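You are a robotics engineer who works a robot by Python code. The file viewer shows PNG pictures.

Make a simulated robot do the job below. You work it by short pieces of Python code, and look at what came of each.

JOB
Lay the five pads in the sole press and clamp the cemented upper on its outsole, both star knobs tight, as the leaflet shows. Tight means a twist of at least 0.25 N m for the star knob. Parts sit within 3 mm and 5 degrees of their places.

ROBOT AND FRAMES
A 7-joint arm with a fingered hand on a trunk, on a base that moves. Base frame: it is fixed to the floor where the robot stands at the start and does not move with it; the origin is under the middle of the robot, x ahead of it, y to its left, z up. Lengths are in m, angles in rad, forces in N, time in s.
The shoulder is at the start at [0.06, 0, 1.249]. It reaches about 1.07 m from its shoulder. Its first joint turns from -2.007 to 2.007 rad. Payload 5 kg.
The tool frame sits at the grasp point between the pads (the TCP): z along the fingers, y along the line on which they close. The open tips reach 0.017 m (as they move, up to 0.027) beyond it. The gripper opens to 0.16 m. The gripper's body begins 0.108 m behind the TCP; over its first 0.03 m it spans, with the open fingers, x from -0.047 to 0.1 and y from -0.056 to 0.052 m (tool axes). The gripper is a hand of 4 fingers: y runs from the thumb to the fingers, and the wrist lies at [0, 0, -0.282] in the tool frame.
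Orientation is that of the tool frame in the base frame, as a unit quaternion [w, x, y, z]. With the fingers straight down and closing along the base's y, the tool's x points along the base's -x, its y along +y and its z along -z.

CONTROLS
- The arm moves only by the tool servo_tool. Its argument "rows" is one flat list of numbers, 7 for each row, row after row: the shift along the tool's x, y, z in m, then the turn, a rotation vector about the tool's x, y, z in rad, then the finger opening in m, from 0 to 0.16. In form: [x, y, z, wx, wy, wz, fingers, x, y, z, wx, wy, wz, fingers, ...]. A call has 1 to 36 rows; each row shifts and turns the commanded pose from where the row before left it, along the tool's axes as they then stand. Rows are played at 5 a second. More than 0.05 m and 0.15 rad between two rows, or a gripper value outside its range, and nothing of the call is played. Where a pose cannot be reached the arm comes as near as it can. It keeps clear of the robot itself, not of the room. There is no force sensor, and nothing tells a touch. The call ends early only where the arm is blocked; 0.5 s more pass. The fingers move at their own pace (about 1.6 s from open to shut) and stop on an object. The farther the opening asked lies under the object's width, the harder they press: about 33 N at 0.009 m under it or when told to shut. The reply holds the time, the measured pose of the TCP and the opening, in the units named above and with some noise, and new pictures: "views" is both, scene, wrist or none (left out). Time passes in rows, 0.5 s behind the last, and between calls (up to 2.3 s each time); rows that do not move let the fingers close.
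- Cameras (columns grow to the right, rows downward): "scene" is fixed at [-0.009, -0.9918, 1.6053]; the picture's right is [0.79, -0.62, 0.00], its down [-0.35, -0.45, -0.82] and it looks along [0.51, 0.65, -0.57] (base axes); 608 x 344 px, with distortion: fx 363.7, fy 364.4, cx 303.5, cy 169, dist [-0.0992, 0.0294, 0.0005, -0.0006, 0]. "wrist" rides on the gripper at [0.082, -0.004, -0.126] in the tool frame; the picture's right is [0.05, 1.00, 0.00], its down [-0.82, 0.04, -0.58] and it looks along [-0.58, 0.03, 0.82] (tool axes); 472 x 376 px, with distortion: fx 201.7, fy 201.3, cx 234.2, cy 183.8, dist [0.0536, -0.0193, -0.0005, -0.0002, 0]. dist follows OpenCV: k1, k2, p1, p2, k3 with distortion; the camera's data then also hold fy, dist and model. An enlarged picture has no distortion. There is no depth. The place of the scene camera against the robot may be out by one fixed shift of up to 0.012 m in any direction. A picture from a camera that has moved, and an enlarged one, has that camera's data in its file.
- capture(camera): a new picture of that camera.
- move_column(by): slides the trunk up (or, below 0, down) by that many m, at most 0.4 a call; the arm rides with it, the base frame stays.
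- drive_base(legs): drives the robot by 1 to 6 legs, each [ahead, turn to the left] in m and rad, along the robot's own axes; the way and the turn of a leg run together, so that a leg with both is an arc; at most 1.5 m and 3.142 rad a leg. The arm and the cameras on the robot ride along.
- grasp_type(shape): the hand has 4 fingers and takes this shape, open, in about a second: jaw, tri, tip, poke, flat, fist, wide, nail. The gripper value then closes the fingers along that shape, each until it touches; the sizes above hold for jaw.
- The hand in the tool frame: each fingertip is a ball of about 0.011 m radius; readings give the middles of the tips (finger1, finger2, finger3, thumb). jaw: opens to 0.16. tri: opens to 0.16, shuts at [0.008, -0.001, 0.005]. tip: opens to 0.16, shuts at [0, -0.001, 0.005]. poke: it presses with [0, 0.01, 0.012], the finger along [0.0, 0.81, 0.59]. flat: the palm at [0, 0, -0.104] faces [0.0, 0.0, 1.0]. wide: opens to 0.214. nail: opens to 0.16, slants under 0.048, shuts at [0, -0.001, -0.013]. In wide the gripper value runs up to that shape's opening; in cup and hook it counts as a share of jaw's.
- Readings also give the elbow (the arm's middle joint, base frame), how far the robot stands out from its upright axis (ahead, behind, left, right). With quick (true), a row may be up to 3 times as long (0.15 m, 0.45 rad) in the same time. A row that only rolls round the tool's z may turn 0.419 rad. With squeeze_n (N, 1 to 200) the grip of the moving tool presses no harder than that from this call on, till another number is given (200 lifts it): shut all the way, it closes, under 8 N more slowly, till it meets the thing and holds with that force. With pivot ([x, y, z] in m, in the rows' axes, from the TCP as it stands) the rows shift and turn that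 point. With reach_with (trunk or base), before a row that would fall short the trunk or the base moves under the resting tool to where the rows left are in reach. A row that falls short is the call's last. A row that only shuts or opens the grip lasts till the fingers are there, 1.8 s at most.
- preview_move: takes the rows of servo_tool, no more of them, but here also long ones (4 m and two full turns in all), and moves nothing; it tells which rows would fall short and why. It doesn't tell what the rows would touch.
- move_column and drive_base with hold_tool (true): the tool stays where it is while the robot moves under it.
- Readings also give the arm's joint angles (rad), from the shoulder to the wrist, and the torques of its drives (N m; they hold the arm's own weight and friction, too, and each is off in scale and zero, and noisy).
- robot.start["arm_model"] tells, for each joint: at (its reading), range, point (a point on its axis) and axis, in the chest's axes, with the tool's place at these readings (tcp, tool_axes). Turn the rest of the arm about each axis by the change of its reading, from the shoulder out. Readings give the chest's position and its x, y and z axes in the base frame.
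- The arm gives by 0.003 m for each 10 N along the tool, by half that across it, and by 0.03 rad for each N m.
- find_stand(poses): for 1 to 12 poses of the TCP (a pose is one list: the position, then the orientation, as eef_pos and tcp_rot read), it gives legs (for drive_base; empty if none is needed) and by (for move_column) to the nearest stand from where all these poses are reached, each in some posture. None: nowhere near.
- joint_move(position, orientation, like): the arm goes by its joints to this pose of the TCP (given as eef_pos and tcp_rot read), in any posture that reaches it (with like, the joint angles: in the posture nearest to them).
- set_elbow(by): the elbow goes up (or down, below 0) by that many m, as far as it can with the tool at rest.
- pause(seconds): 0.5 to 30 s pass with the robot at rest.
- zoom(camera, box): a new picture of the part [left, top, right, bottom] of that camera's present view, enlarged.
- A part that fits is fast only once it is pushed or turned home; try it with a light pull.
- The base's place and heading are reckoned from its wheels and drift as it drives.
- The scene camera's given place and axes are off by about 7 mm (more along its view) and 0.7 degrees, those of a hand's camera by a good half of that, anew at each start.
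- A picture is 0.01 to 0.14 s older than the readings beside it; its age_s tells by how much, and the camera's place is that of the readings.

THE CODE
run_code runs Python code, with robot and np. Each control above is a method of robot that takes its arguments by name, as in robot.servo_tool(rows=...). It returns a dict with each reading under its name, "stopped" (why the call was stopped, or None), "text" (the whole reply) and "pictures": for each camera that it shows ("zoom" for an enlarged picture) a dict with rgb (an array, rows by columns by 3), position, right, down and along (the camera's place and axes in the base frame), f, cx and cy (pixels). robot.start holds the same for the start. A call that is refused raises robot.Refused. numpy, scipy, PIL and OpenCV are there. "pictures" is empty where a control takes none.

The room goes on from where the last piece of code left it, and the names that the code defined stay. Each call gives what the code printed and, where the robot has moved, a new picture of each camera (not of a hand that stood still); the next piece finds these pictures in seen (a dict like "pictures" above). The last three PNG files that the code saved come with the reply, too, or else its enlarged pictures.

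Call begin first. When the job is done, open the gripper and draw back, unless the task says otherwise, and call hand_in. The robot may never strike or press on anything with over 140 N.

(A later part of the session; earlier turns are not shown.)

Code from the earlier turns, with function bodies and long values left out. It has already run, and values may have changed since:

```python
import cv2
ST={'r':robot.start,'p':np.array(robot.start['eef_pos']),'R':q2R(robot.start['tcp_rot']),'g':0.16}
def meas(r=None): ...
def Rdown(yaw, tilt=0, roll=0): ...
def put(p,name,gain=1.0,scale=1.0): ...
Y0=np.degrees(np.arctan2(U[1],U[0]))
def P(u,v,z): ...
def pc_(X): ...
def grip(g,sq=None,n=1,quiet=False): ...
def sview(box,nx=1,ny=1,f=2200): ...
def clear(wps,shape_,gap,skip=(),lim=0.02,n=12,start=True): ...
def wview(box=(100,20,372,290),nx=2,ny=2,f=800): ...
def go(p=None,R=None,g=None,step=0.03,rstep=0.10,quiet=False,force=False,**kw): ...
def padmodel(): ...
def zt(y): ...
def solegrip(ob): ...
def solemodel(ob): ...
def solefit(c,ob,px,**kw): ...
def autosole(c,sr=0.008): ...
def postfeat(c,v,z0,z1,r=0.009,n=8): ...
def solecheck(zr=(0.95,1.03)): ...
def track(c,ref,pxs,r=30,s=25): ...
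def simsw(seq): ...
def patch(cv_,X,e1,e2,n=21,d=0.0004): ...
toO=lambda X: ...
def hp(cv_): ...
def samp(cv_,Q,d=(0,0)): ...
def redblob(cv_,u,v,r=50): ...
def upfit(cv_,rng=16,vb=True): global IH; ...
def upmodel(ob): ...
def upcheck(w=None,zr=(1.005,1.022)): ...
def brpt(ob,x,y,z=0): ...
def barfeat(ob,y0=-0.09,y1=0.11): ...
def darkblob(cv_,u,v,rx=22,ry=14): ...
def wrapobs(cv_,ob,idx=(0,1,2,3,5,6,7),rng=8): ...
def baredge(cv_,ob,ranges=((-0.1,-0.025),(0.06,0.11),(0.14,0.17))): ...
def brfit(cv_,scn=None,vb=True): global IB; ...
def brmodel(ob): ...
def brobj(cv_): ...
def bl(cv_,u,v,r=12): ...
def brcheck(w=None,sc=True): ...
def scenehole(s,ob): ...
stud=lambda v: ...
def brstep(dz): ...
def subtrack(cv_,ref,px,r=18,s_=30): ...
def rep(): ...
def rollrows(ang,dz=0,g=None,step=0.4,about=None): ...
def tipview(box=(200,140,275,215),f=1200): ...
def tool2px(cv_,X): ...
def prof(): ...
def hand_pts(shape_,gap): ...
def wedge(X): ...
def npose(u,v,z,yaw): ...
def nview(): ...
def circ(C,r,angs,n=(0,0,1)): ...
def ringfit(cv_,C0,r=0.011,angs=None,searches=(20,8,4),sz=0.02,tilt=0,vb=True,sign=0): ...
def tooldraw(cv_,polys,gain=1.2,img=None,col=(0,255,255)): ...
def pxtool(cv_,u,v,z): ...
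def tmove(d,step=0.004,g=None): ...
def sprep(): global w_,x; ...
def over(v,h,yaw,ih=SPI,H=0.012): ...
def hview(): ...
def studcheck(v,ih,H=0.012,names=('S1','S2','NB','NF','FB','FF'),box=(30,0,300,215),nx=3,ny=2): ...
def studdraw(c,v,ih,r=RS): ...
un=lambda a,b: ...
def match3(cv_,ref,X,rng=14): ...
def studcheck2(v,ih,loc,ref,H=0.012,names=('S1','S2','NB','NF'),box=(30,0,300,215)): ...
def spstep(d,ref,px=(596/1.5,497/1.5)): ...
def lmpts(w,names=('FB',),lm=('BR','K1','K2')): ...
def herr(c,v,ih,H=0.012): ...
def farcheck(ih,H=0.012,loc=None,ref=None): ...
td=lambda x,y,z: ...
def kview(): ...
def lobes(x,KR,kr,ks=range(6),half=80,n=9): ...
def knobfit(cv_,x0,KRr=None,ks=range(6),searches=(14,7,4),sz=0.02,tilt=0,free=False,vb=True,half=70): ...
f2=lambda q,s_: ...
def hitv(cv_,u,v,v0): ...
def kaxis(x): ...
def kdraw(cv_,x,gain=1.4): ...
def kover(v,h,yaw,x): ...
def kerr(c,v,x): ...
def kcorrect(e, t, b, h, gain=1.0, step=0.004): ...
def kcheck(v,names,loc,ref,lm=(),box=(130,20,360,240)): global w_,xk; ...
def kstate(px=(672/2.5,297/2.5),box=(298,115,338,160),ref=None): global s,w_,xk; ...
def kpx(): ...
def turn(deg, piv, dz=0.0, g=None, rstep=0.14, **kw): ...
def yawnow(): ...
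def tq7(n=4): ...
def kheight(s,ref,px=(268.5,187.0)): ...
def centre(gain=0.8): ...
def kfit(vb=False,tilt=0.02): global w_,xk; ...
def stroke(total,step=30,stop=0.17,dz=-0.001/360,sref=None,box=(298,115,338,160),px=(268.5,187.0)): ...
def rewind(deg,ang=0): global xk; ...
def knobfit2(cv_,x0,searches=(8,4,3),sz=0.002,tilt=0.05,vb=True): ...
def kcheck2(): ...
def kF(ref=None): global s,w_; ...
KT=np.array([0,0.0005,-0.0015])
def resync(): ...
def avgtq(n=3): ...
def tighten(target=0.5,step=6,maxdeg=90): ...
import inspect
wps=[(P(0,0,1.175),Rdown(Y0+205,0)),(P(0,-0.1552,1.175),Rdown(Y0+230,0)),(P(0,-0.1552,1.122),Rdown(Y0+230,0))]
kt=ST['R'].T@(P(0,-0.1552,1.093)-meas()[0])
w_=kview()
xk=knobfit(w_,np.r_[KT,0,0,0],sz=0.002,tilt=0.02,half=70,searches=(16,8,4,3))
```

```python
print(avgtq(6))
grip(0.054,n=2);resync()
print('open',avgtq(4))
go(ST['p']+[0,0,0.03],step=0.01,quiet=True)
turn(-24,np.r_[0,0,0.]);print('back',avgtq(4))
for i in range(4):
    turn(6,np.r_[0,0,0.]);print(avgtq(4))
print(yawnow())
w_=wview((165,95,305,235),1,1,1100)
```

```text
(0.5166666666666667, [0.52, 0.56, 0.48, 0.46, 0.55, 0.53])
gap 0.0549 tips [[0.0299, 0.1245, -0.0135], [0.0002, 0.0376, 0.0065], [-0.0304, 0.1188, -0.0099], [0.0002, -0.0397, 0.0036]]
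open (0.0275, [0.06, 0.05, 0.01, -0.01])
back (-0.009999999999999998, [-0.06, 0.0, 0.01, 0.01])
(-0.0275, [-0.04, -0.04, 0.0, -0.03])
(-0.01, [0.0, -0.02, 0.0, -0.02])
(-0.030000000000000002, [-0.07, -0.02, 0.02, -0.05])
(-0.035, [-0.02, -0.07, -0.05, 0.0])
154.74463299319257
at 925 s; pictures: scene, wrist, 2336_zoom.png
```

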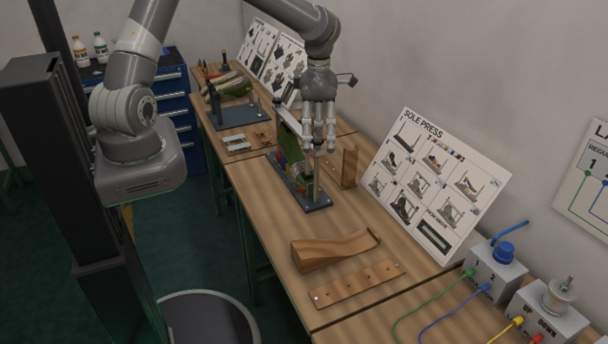

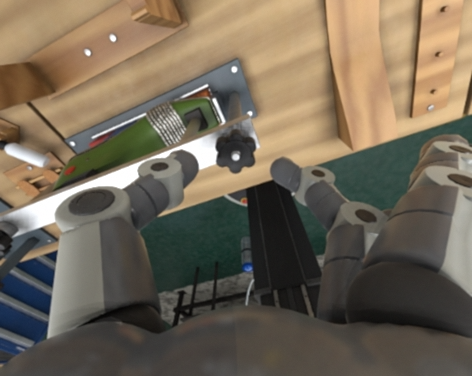

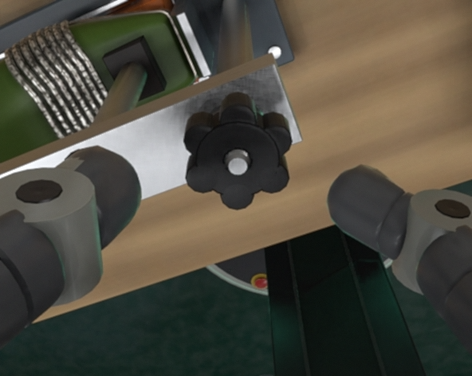

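```python
resync()
wps=[(P(0,-0.1552,1.175),Rdown(Y0+170,0)),(P(0,0,1.175),Rdown(Y0+205,0)),(P(0,0.1552,1.175),Rdown(Y0+239,0)),(P(0,0.1552,1.122),Rdown(Y0+239,0))]
clear(wps,'tip',0.054,lim=0.05);simsw(wps)
go(ST['p']+[0,0,0.025],step=0.015,quiet=True)
for w in wps[:3]: go(*w,quiet=True)
go(*wps[3],step=0.015)
w_=wview((165,95,305,235),1,1,1100)
kt=ST['R'].T@(P(0,0.1552,1.093)-meas()[0]);print(kt)
xk=knobfit(w_,np.r_[kt,0,0,0],sz=0.002,half=70,searches=(30,16,8,4,3))
kdraw(w_,xk,1.8)
```

```text
clear: {'postN': (26.4, 'f2', 0, 0.0), 'postF': (27.0, 'f2', 3, 1.0), 'bar': (37.3, 'thumb', 0, 0.0), 'spN': (33.5, 'f2', 0, 0.0), 'spF': (35.3, 'f2', 3, 1.0), 'knN': (13.5, 'f2', 0, 0.0)}
   [  -0. -155. 1175.] [-0.96  0.6  -1.37  1.92  0.25  1.38  0.69] sw 36 margin [0.61 4.  ] q6 1.35
   [   0.    0. 1175.] [-1.21  0.52 -1.24  1.9   0.17  1.33  0.51] sw 30 margin [0.63 4.  ] q6 1.33
   [   0.  155. 1175.] [-1.26  0.56 -1.01  1.71  0.12  1.37  0.26] sw 28 margin [0.69 4.  ] q6 1.33
   [   0.  155. 1122.] [-1.23  0.62 -0.96  1.77  0.23  1.25  0.25] sw 30 margin [0.71 1.  ] q6 1.25
t 931.6 pos [ 0.6327 -0.0101  1.1267] err mm [1.4 0.2 4.7] rot err deg [-0.42 -0.18 -0.26] gap 0.055 stopped None
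   q [-1.239, 0.62, -0.969, 1.761, 0.222, 1.258, 0.262] tq [-1.01, -20.43, -6.88, -9.74, -0.06, -0.04, -0.06] elbow [0.2686, 0.0309, 1.57] chest z 1.265
   predicted [-1.23  0.62 -0.96  1.77  0.23  1.25  0.25]
[-0.0011 -0.0009  0.0337]
  knob (tool mm) [-1.95 -0.83 33.34] ang -3.6 tilt [ 0. -0.] R,r [13.4   5.63] inl 48 / 66
at 932 s; pictures: scene, wrist, 2348_zoom.png
```

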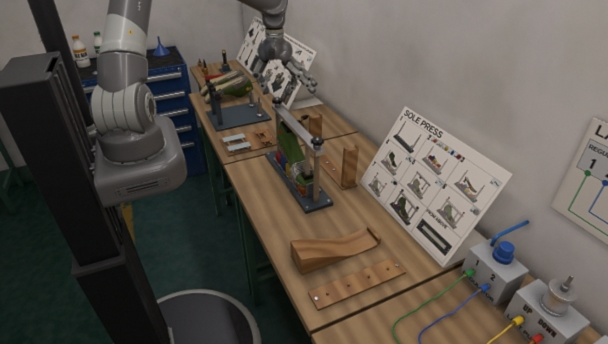

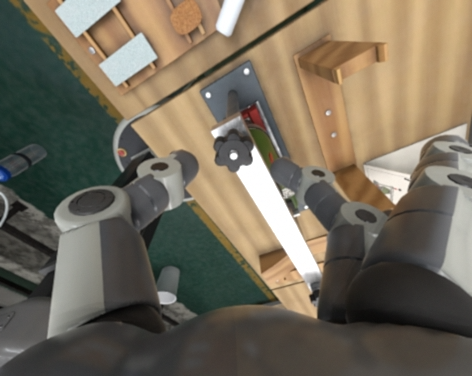

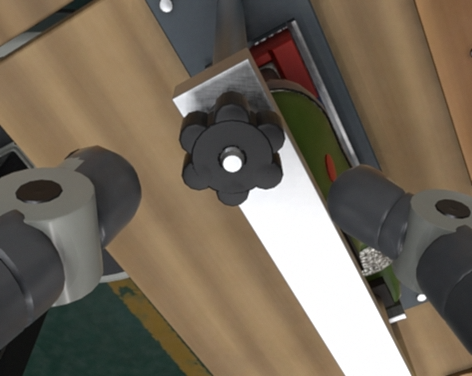

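```python
tmove(np.r_[(xk[:2]-KT[:2])*1000,0]);turn(np.degrees(xk[3]),np.r_[0,0,0.0])
tmove([0,0,22])
w_=kview();xk=knobfit(w_,np.r_[0,0.0005,xk[2]-0.022,0,0,0],sz=0.002,half=70,searches=(30,16,8,4,3))
tmove((xk[:3]-KT)*1000*[1,1,0.95])
w_=kview();xk=knobfit(w_,np.r_[KT,0,0,0],sz=0.002,tilt=0.02,half=70,searches=(16,8,4,3));centre()
w_=kview();xk=knobfit(w_,np.r_[KT,0,0,0],sz=0.002,tilt=0.02,half=70,searches=(16,8,4,3))
print(np.round(pc_(meas()[0])*1000,1),yawnow())
assert np.abs(xk[:3]-KT).max()<0.002
grip(0,sq=10,n=2);grip(0,sq=30,n=3);kfit(True)
print(tighten(target=0.48,step=4,maxdeg=24));print(avgtq(5))
```

```text
knob (tool mm) [-0.39  1.07 10.09] ang -0.3 tilt [ 0. -0.] R,r [13.4   5.63] inl 46 / 66
  knob (tool mm) [ 0.25  0.78 -2.69] ang 0.1 tilt [ 0.8 -1.2] R,r [13.4   5.63] inl 47 / 66
  knob (tool mm) [-0.07  0.85 -1.2 ] ang -0.4 tilt [ 0.9 -0.1] R,r [13.4   5.63] inl 51 / 66
[  -0.8  155.  1093.8] 242.60542463857274
gap 0.0295 tips [[0.0306, 0.1074, -0.0012], [0.0003, 0.0251, 0.0057], [-0.0299, 0.1066, -0.0007], [0.0006, -0.0262, 0.0042]]
gap 0.0283 tips [[0.0301, 0.0957, 0.0039], [0.0006, 0.0242, 0.0051], [-0.0305, 0.0963, 0.0043], [-0.0008, -0.0245, 0.0026]]
  knob (tool mm) [-1.18  1.13  0.3 ] ang -0.2 tilt [-0.9 -0.2] R,r [13.4   5.63] inl 47 / 66
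zero 0.045 [0.0, 0.04, 0.07, 0.07]
4 tq 0.42 [0.47, 0.4, 0.4] knob lag 1.6 gap 0.0282 [-1.   1.1  0.2]
8 tq 0.48 [0.52, 0.45, 0.47] knob lag 2.2 gap 0.0282 [-0.9  1.1  0. ]
12 tq 0.53 [0.51, 0.54, 0.53] knob lag 2.1 gap 0.0283 [-1.   1.1  0.1]
(12, 0.5266666666666667)
(0.532, [0.53, 0.59, 0.5, 0.53, 0.51])
at 947 s; pictures: scene, wrist, 2374_zoom.png, 2379_zoom.png, 2384_zoom.png
```

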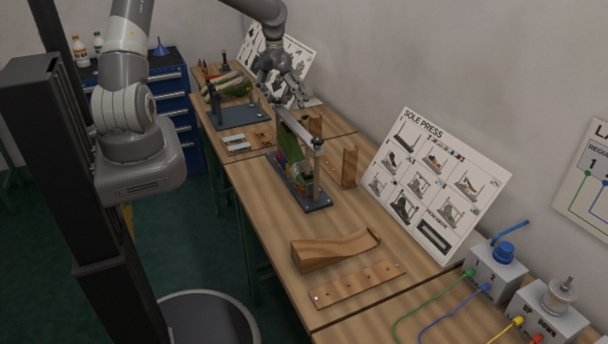

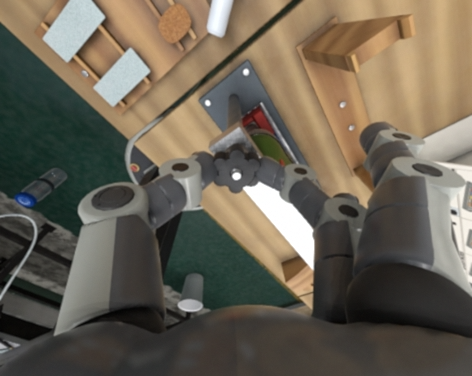

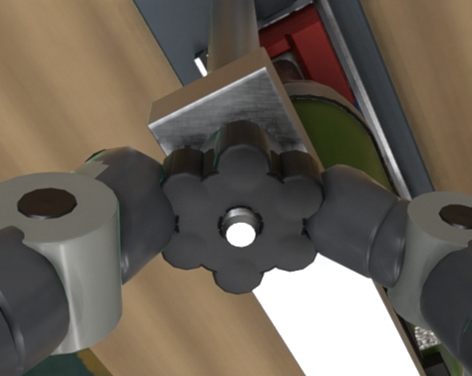

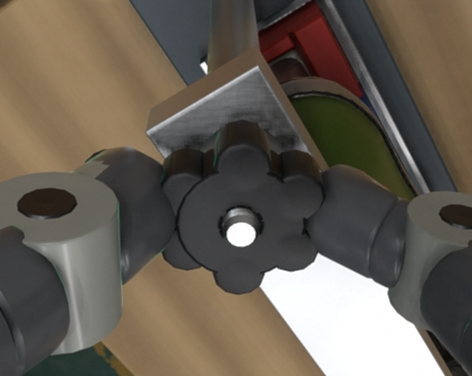

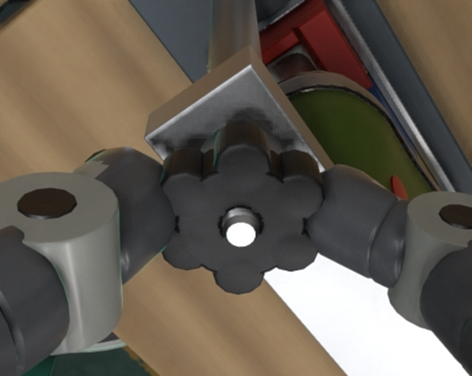

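```python
grip(0.054,n=2);resync()
go(ST['p']+[0,0,0.03],step=0.01,quiet=True)
go(ST['p']+[0,0,0.06],step=0.02,quiet=True)
wps=[(P(-0.03,0.0,1.20),Rdown(Y0+180,0))]
clear(wps,'tip',0.054,lim=0.06);simsw(wps)
go(*wps[0])
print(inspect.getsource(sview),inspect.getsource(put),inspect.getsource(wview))
s_=sview((262,95,352,215),1,1,2400)
```

```text
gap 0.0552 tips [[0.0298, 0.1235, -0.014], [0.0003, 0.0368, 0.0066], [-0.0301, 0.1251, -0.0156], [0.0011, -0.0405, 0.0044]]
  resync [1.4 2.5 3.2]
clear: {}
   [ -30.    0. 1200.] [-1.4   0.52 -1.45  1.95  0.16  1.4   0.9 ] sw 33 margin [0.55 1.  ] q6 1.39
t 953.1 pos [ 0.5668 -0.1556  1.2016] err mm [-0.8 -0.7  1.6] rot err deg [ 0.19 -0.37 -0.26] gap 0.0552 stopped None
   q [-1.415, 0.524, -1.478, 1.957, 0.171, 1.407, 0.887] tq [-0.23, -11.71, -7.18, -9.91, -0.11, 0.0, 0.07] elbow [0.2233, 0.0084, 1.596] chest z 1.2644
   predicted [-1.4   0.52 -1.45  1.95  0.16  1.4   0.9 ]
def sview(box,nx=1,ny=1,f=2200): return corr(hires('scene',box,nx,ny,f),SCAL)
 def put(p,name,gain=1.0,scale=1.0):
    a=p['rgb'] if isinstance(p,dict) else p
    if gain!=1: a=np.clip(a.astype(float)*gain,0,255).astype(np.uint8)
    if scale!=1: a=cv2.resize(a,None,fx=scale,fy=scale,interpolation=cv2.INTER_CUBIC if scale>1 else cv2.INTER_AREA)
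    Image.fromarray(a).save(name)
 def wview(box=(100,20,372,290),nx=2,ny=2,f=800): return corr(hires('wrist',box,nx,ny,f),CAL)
at 953 s; pictures: scene, wrist, 2397_zoom.png
```

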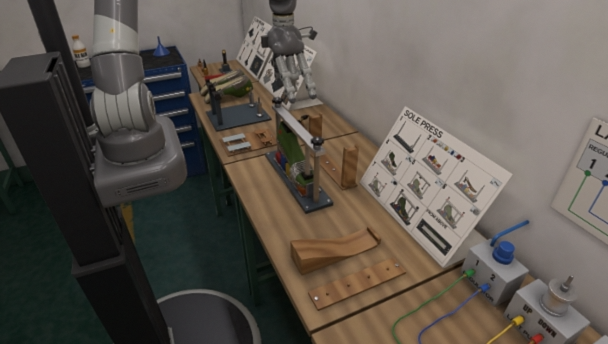

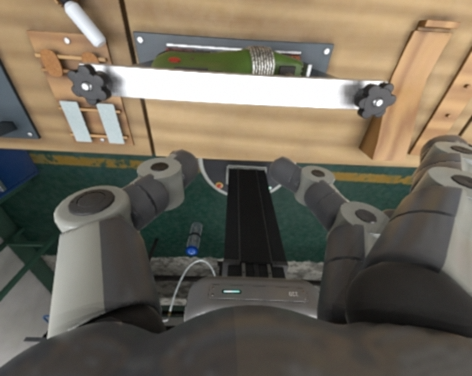

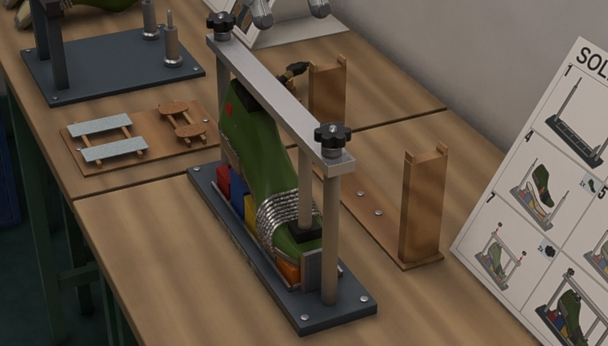

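```python
a=sview((262,140,340,215),2,2,4200);put(a,'fin_a.png',1.9)
b=sview((262,90,340,165),2,2,4200);put(b,'fin_b.png',1.9)
c=sview((355,100,515,270),3,3,2600);put(c,'fin_c.png',1.5)
print(a['rgb'].shape,c['rgb'].shape)
```

```text
(911, 1302, 3) (1290, 1595, 3)
at 953 s; pictures: fin_a.png, fin_b.png, fin_c.png
```

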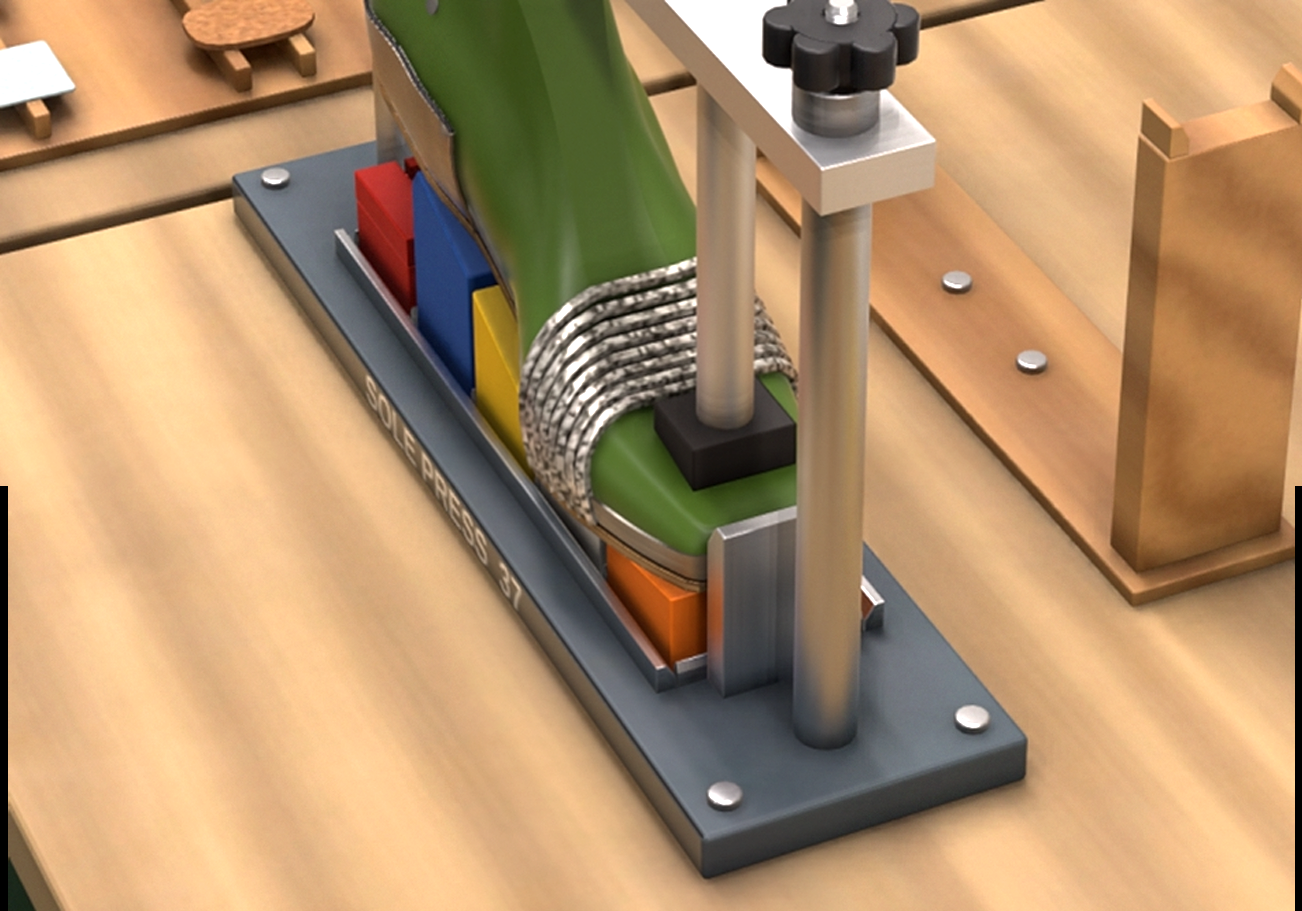

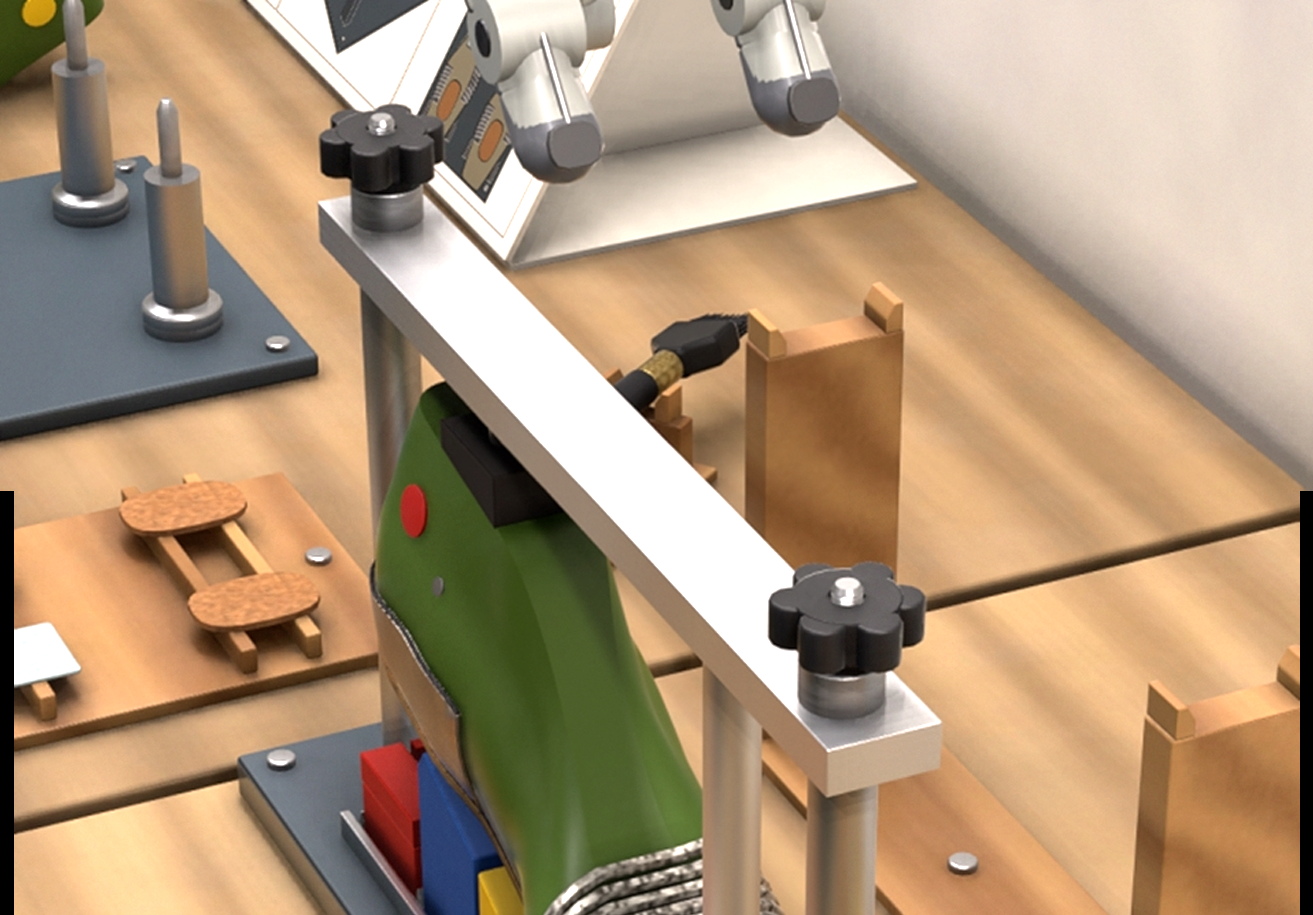

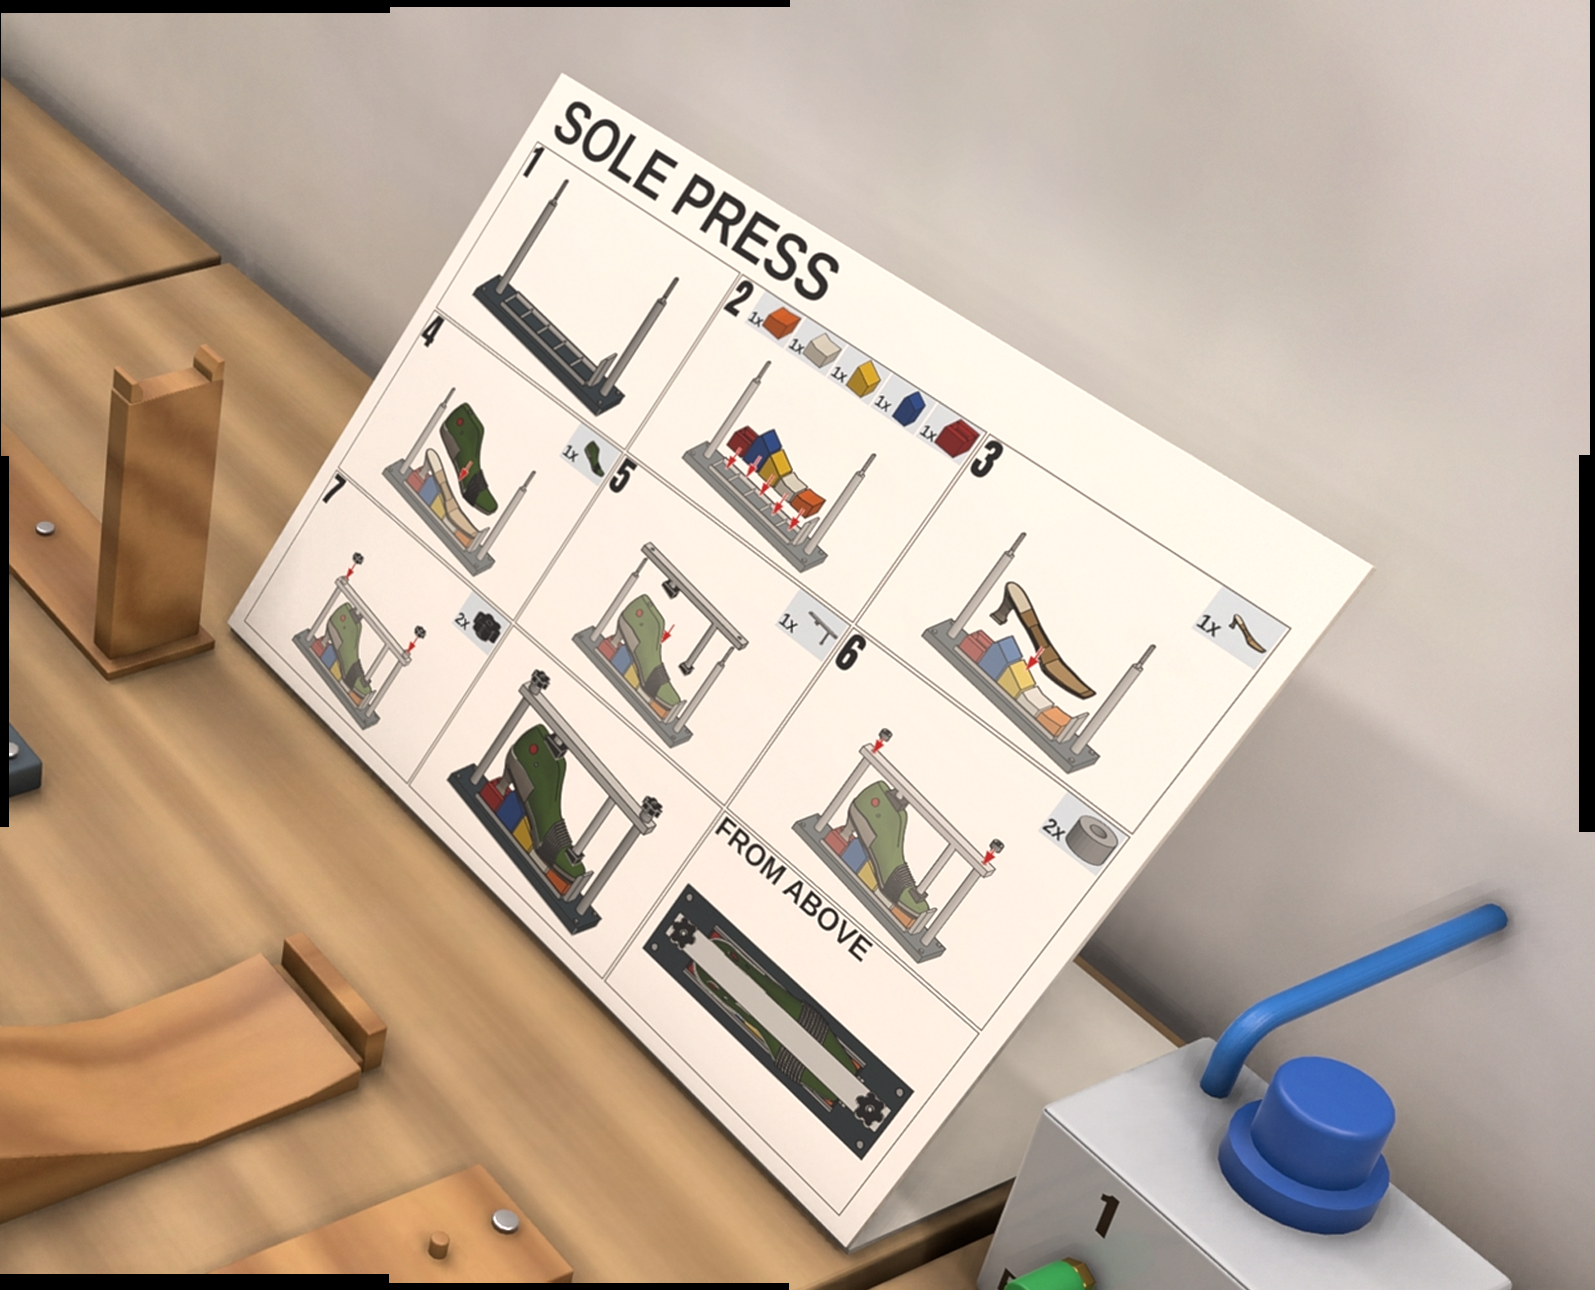

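```python
wps=[(P(0.06,0.0,1.19),Rdown(Y0+180,0))]
print(clear(wps,'tip',0.054,lim=0.08));simsw(wps)
go(*wps[0])
w_=wview((110,55,360,195),3,2,1150);put(w_,'fin_w.png',1.3)
```

```text
clear: {}
0.0855601607275978
   [  60.    0. 1190.] [-1.06  0.68 -1.23  1.68  0.23  1.52  0.81] sw 39 margin [0.65 1.  ] q6 1.43
t 954.4 pos [ 0.6534 -0.1743  1.1913] err mm [-1.9  0.6  1.3] rot err deg [-0.01 -0.11 -0.13] gap 0.0552 stopped None
   q [-1.061, 0.677, -1.232, 1.681, 0.225, 1.513, 0.812] tq [0.07, -19.57, -8.4, -9.28, -0.04, -0.02, 0.01] elbow [0.3101, -0.0003, 1.5576] chest z 1.2635
   predicted [-1.06  0.68 -1.23  1.68  0.23  1.52  0.81]
at 954 s; pictures: scene, wrist, fin_w.png
```

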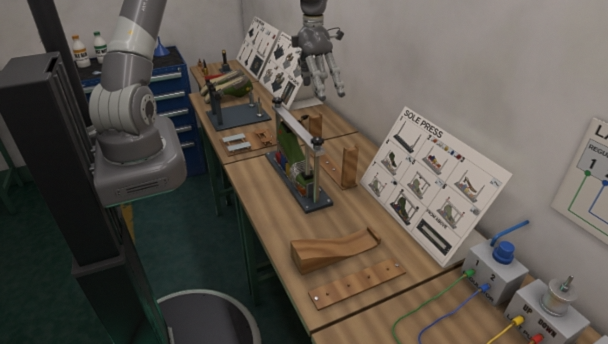

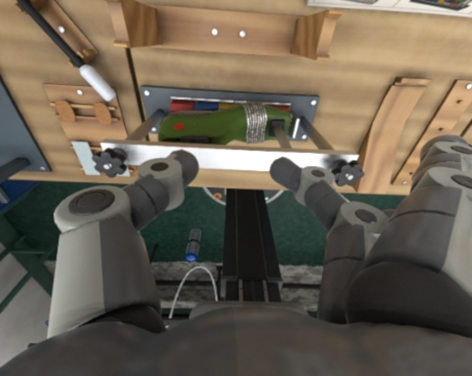

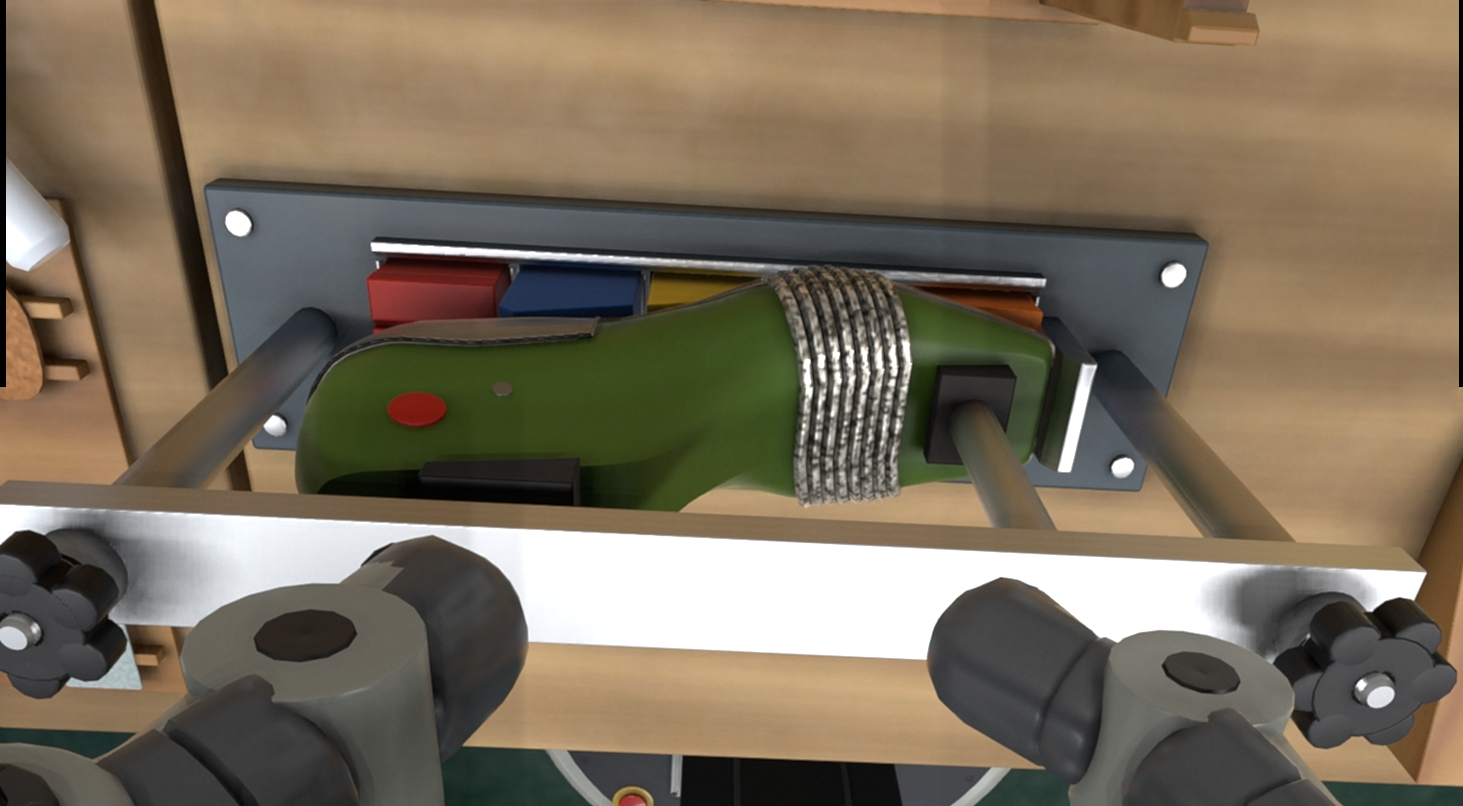

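```python
wps=[(P(0.0,0.0,1.26),Rdown(Y0+180,0)),(P(-0.09,0.0,1.29),Rdown(Y0+180,0))]
simsw(wps)
go(*wps[0],quiet=True);go(*wps[1],g=0.14)
s0=sview((262,90,340,215),1,2,2400)
ST['r']=robot.pause(seconds=8)
s1=sview((262,90,340,215),1,2,2400)
d=np.abs(cv2.GaussianBlur(s0['rgb'].astype(np.float32),(0,0),1.5)-cv2.GaussianBlur(s1['rgb'].astype(np.float32),(0,0),1.5)).max(2)
print('max diff',d.max(),'99.9%',np.percentile(d,99.9))
put(s1,'fin_end.png',1.8)
```

```text
[   0.    0. 1260.] [-1.32  0.49 -1.42  1.76  0.03  1.59  0.88] sw 33 margin [0.64 1.  ] q6 1.53
   [ -90.    0. 1290.] [-1.9   0.4  -1.91  1.96 -0.09  1.6   0.95] sw 28 margin [0.06 1.  ] q6 1.57
t 957.0 pos [ 0.5072 -0.1416  1.2904] err mm [-1.9  0.   0.4] rot err deg [ 0.06 -0.47 -0.37] gap 0.1386 stopped None
   q [-1.848, 0.487, -1.923, 1.963, -0.028, 1.642, 0.86] tq [-0.04, -6.15, -5.83, -10.96, -0.08, 0.02, -0.03] elbow [0.1418, 0.0118, 1.6111] chest z 1.2637
   predicted [-1.88  0.42 -1.91  1.96 -0.08  1.61  0.93]
max diff 3.8929443 99.9% 1.7357831
at 965 s; pictures: scene, wrist, fin_end.png
```

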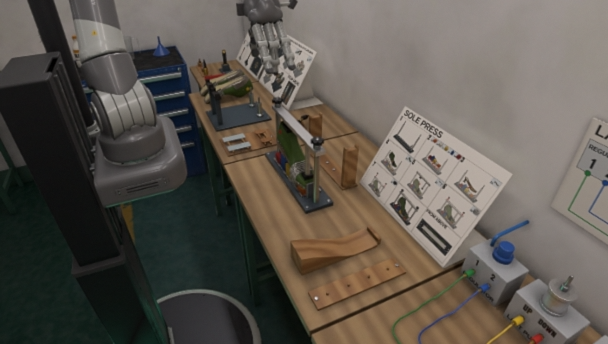

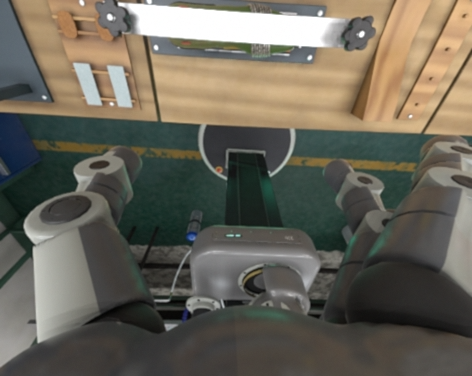

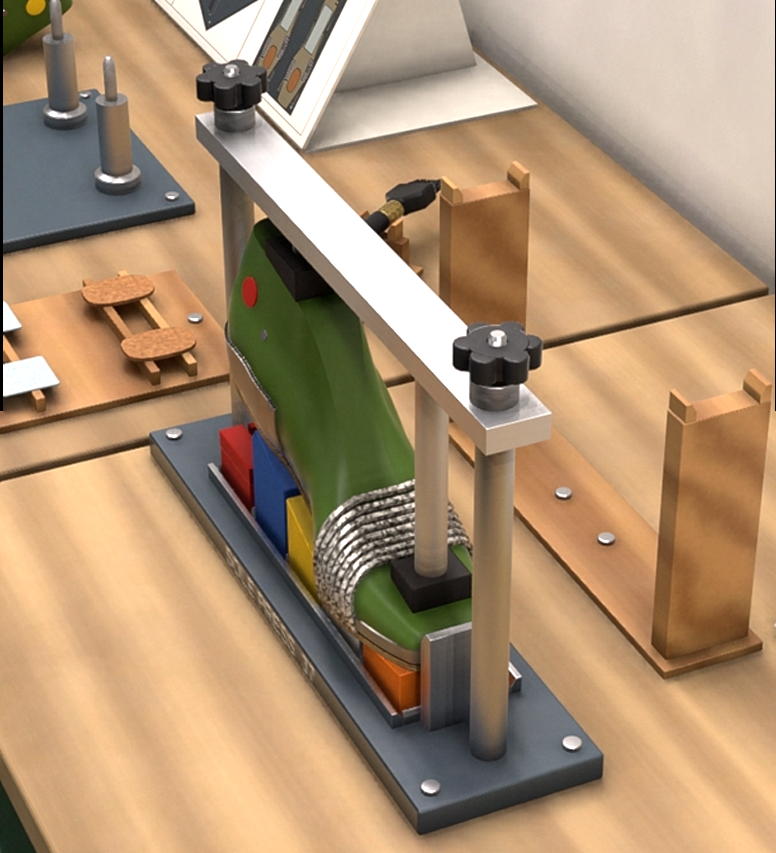

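Request:
hand_in()

```text
Handed in.
```

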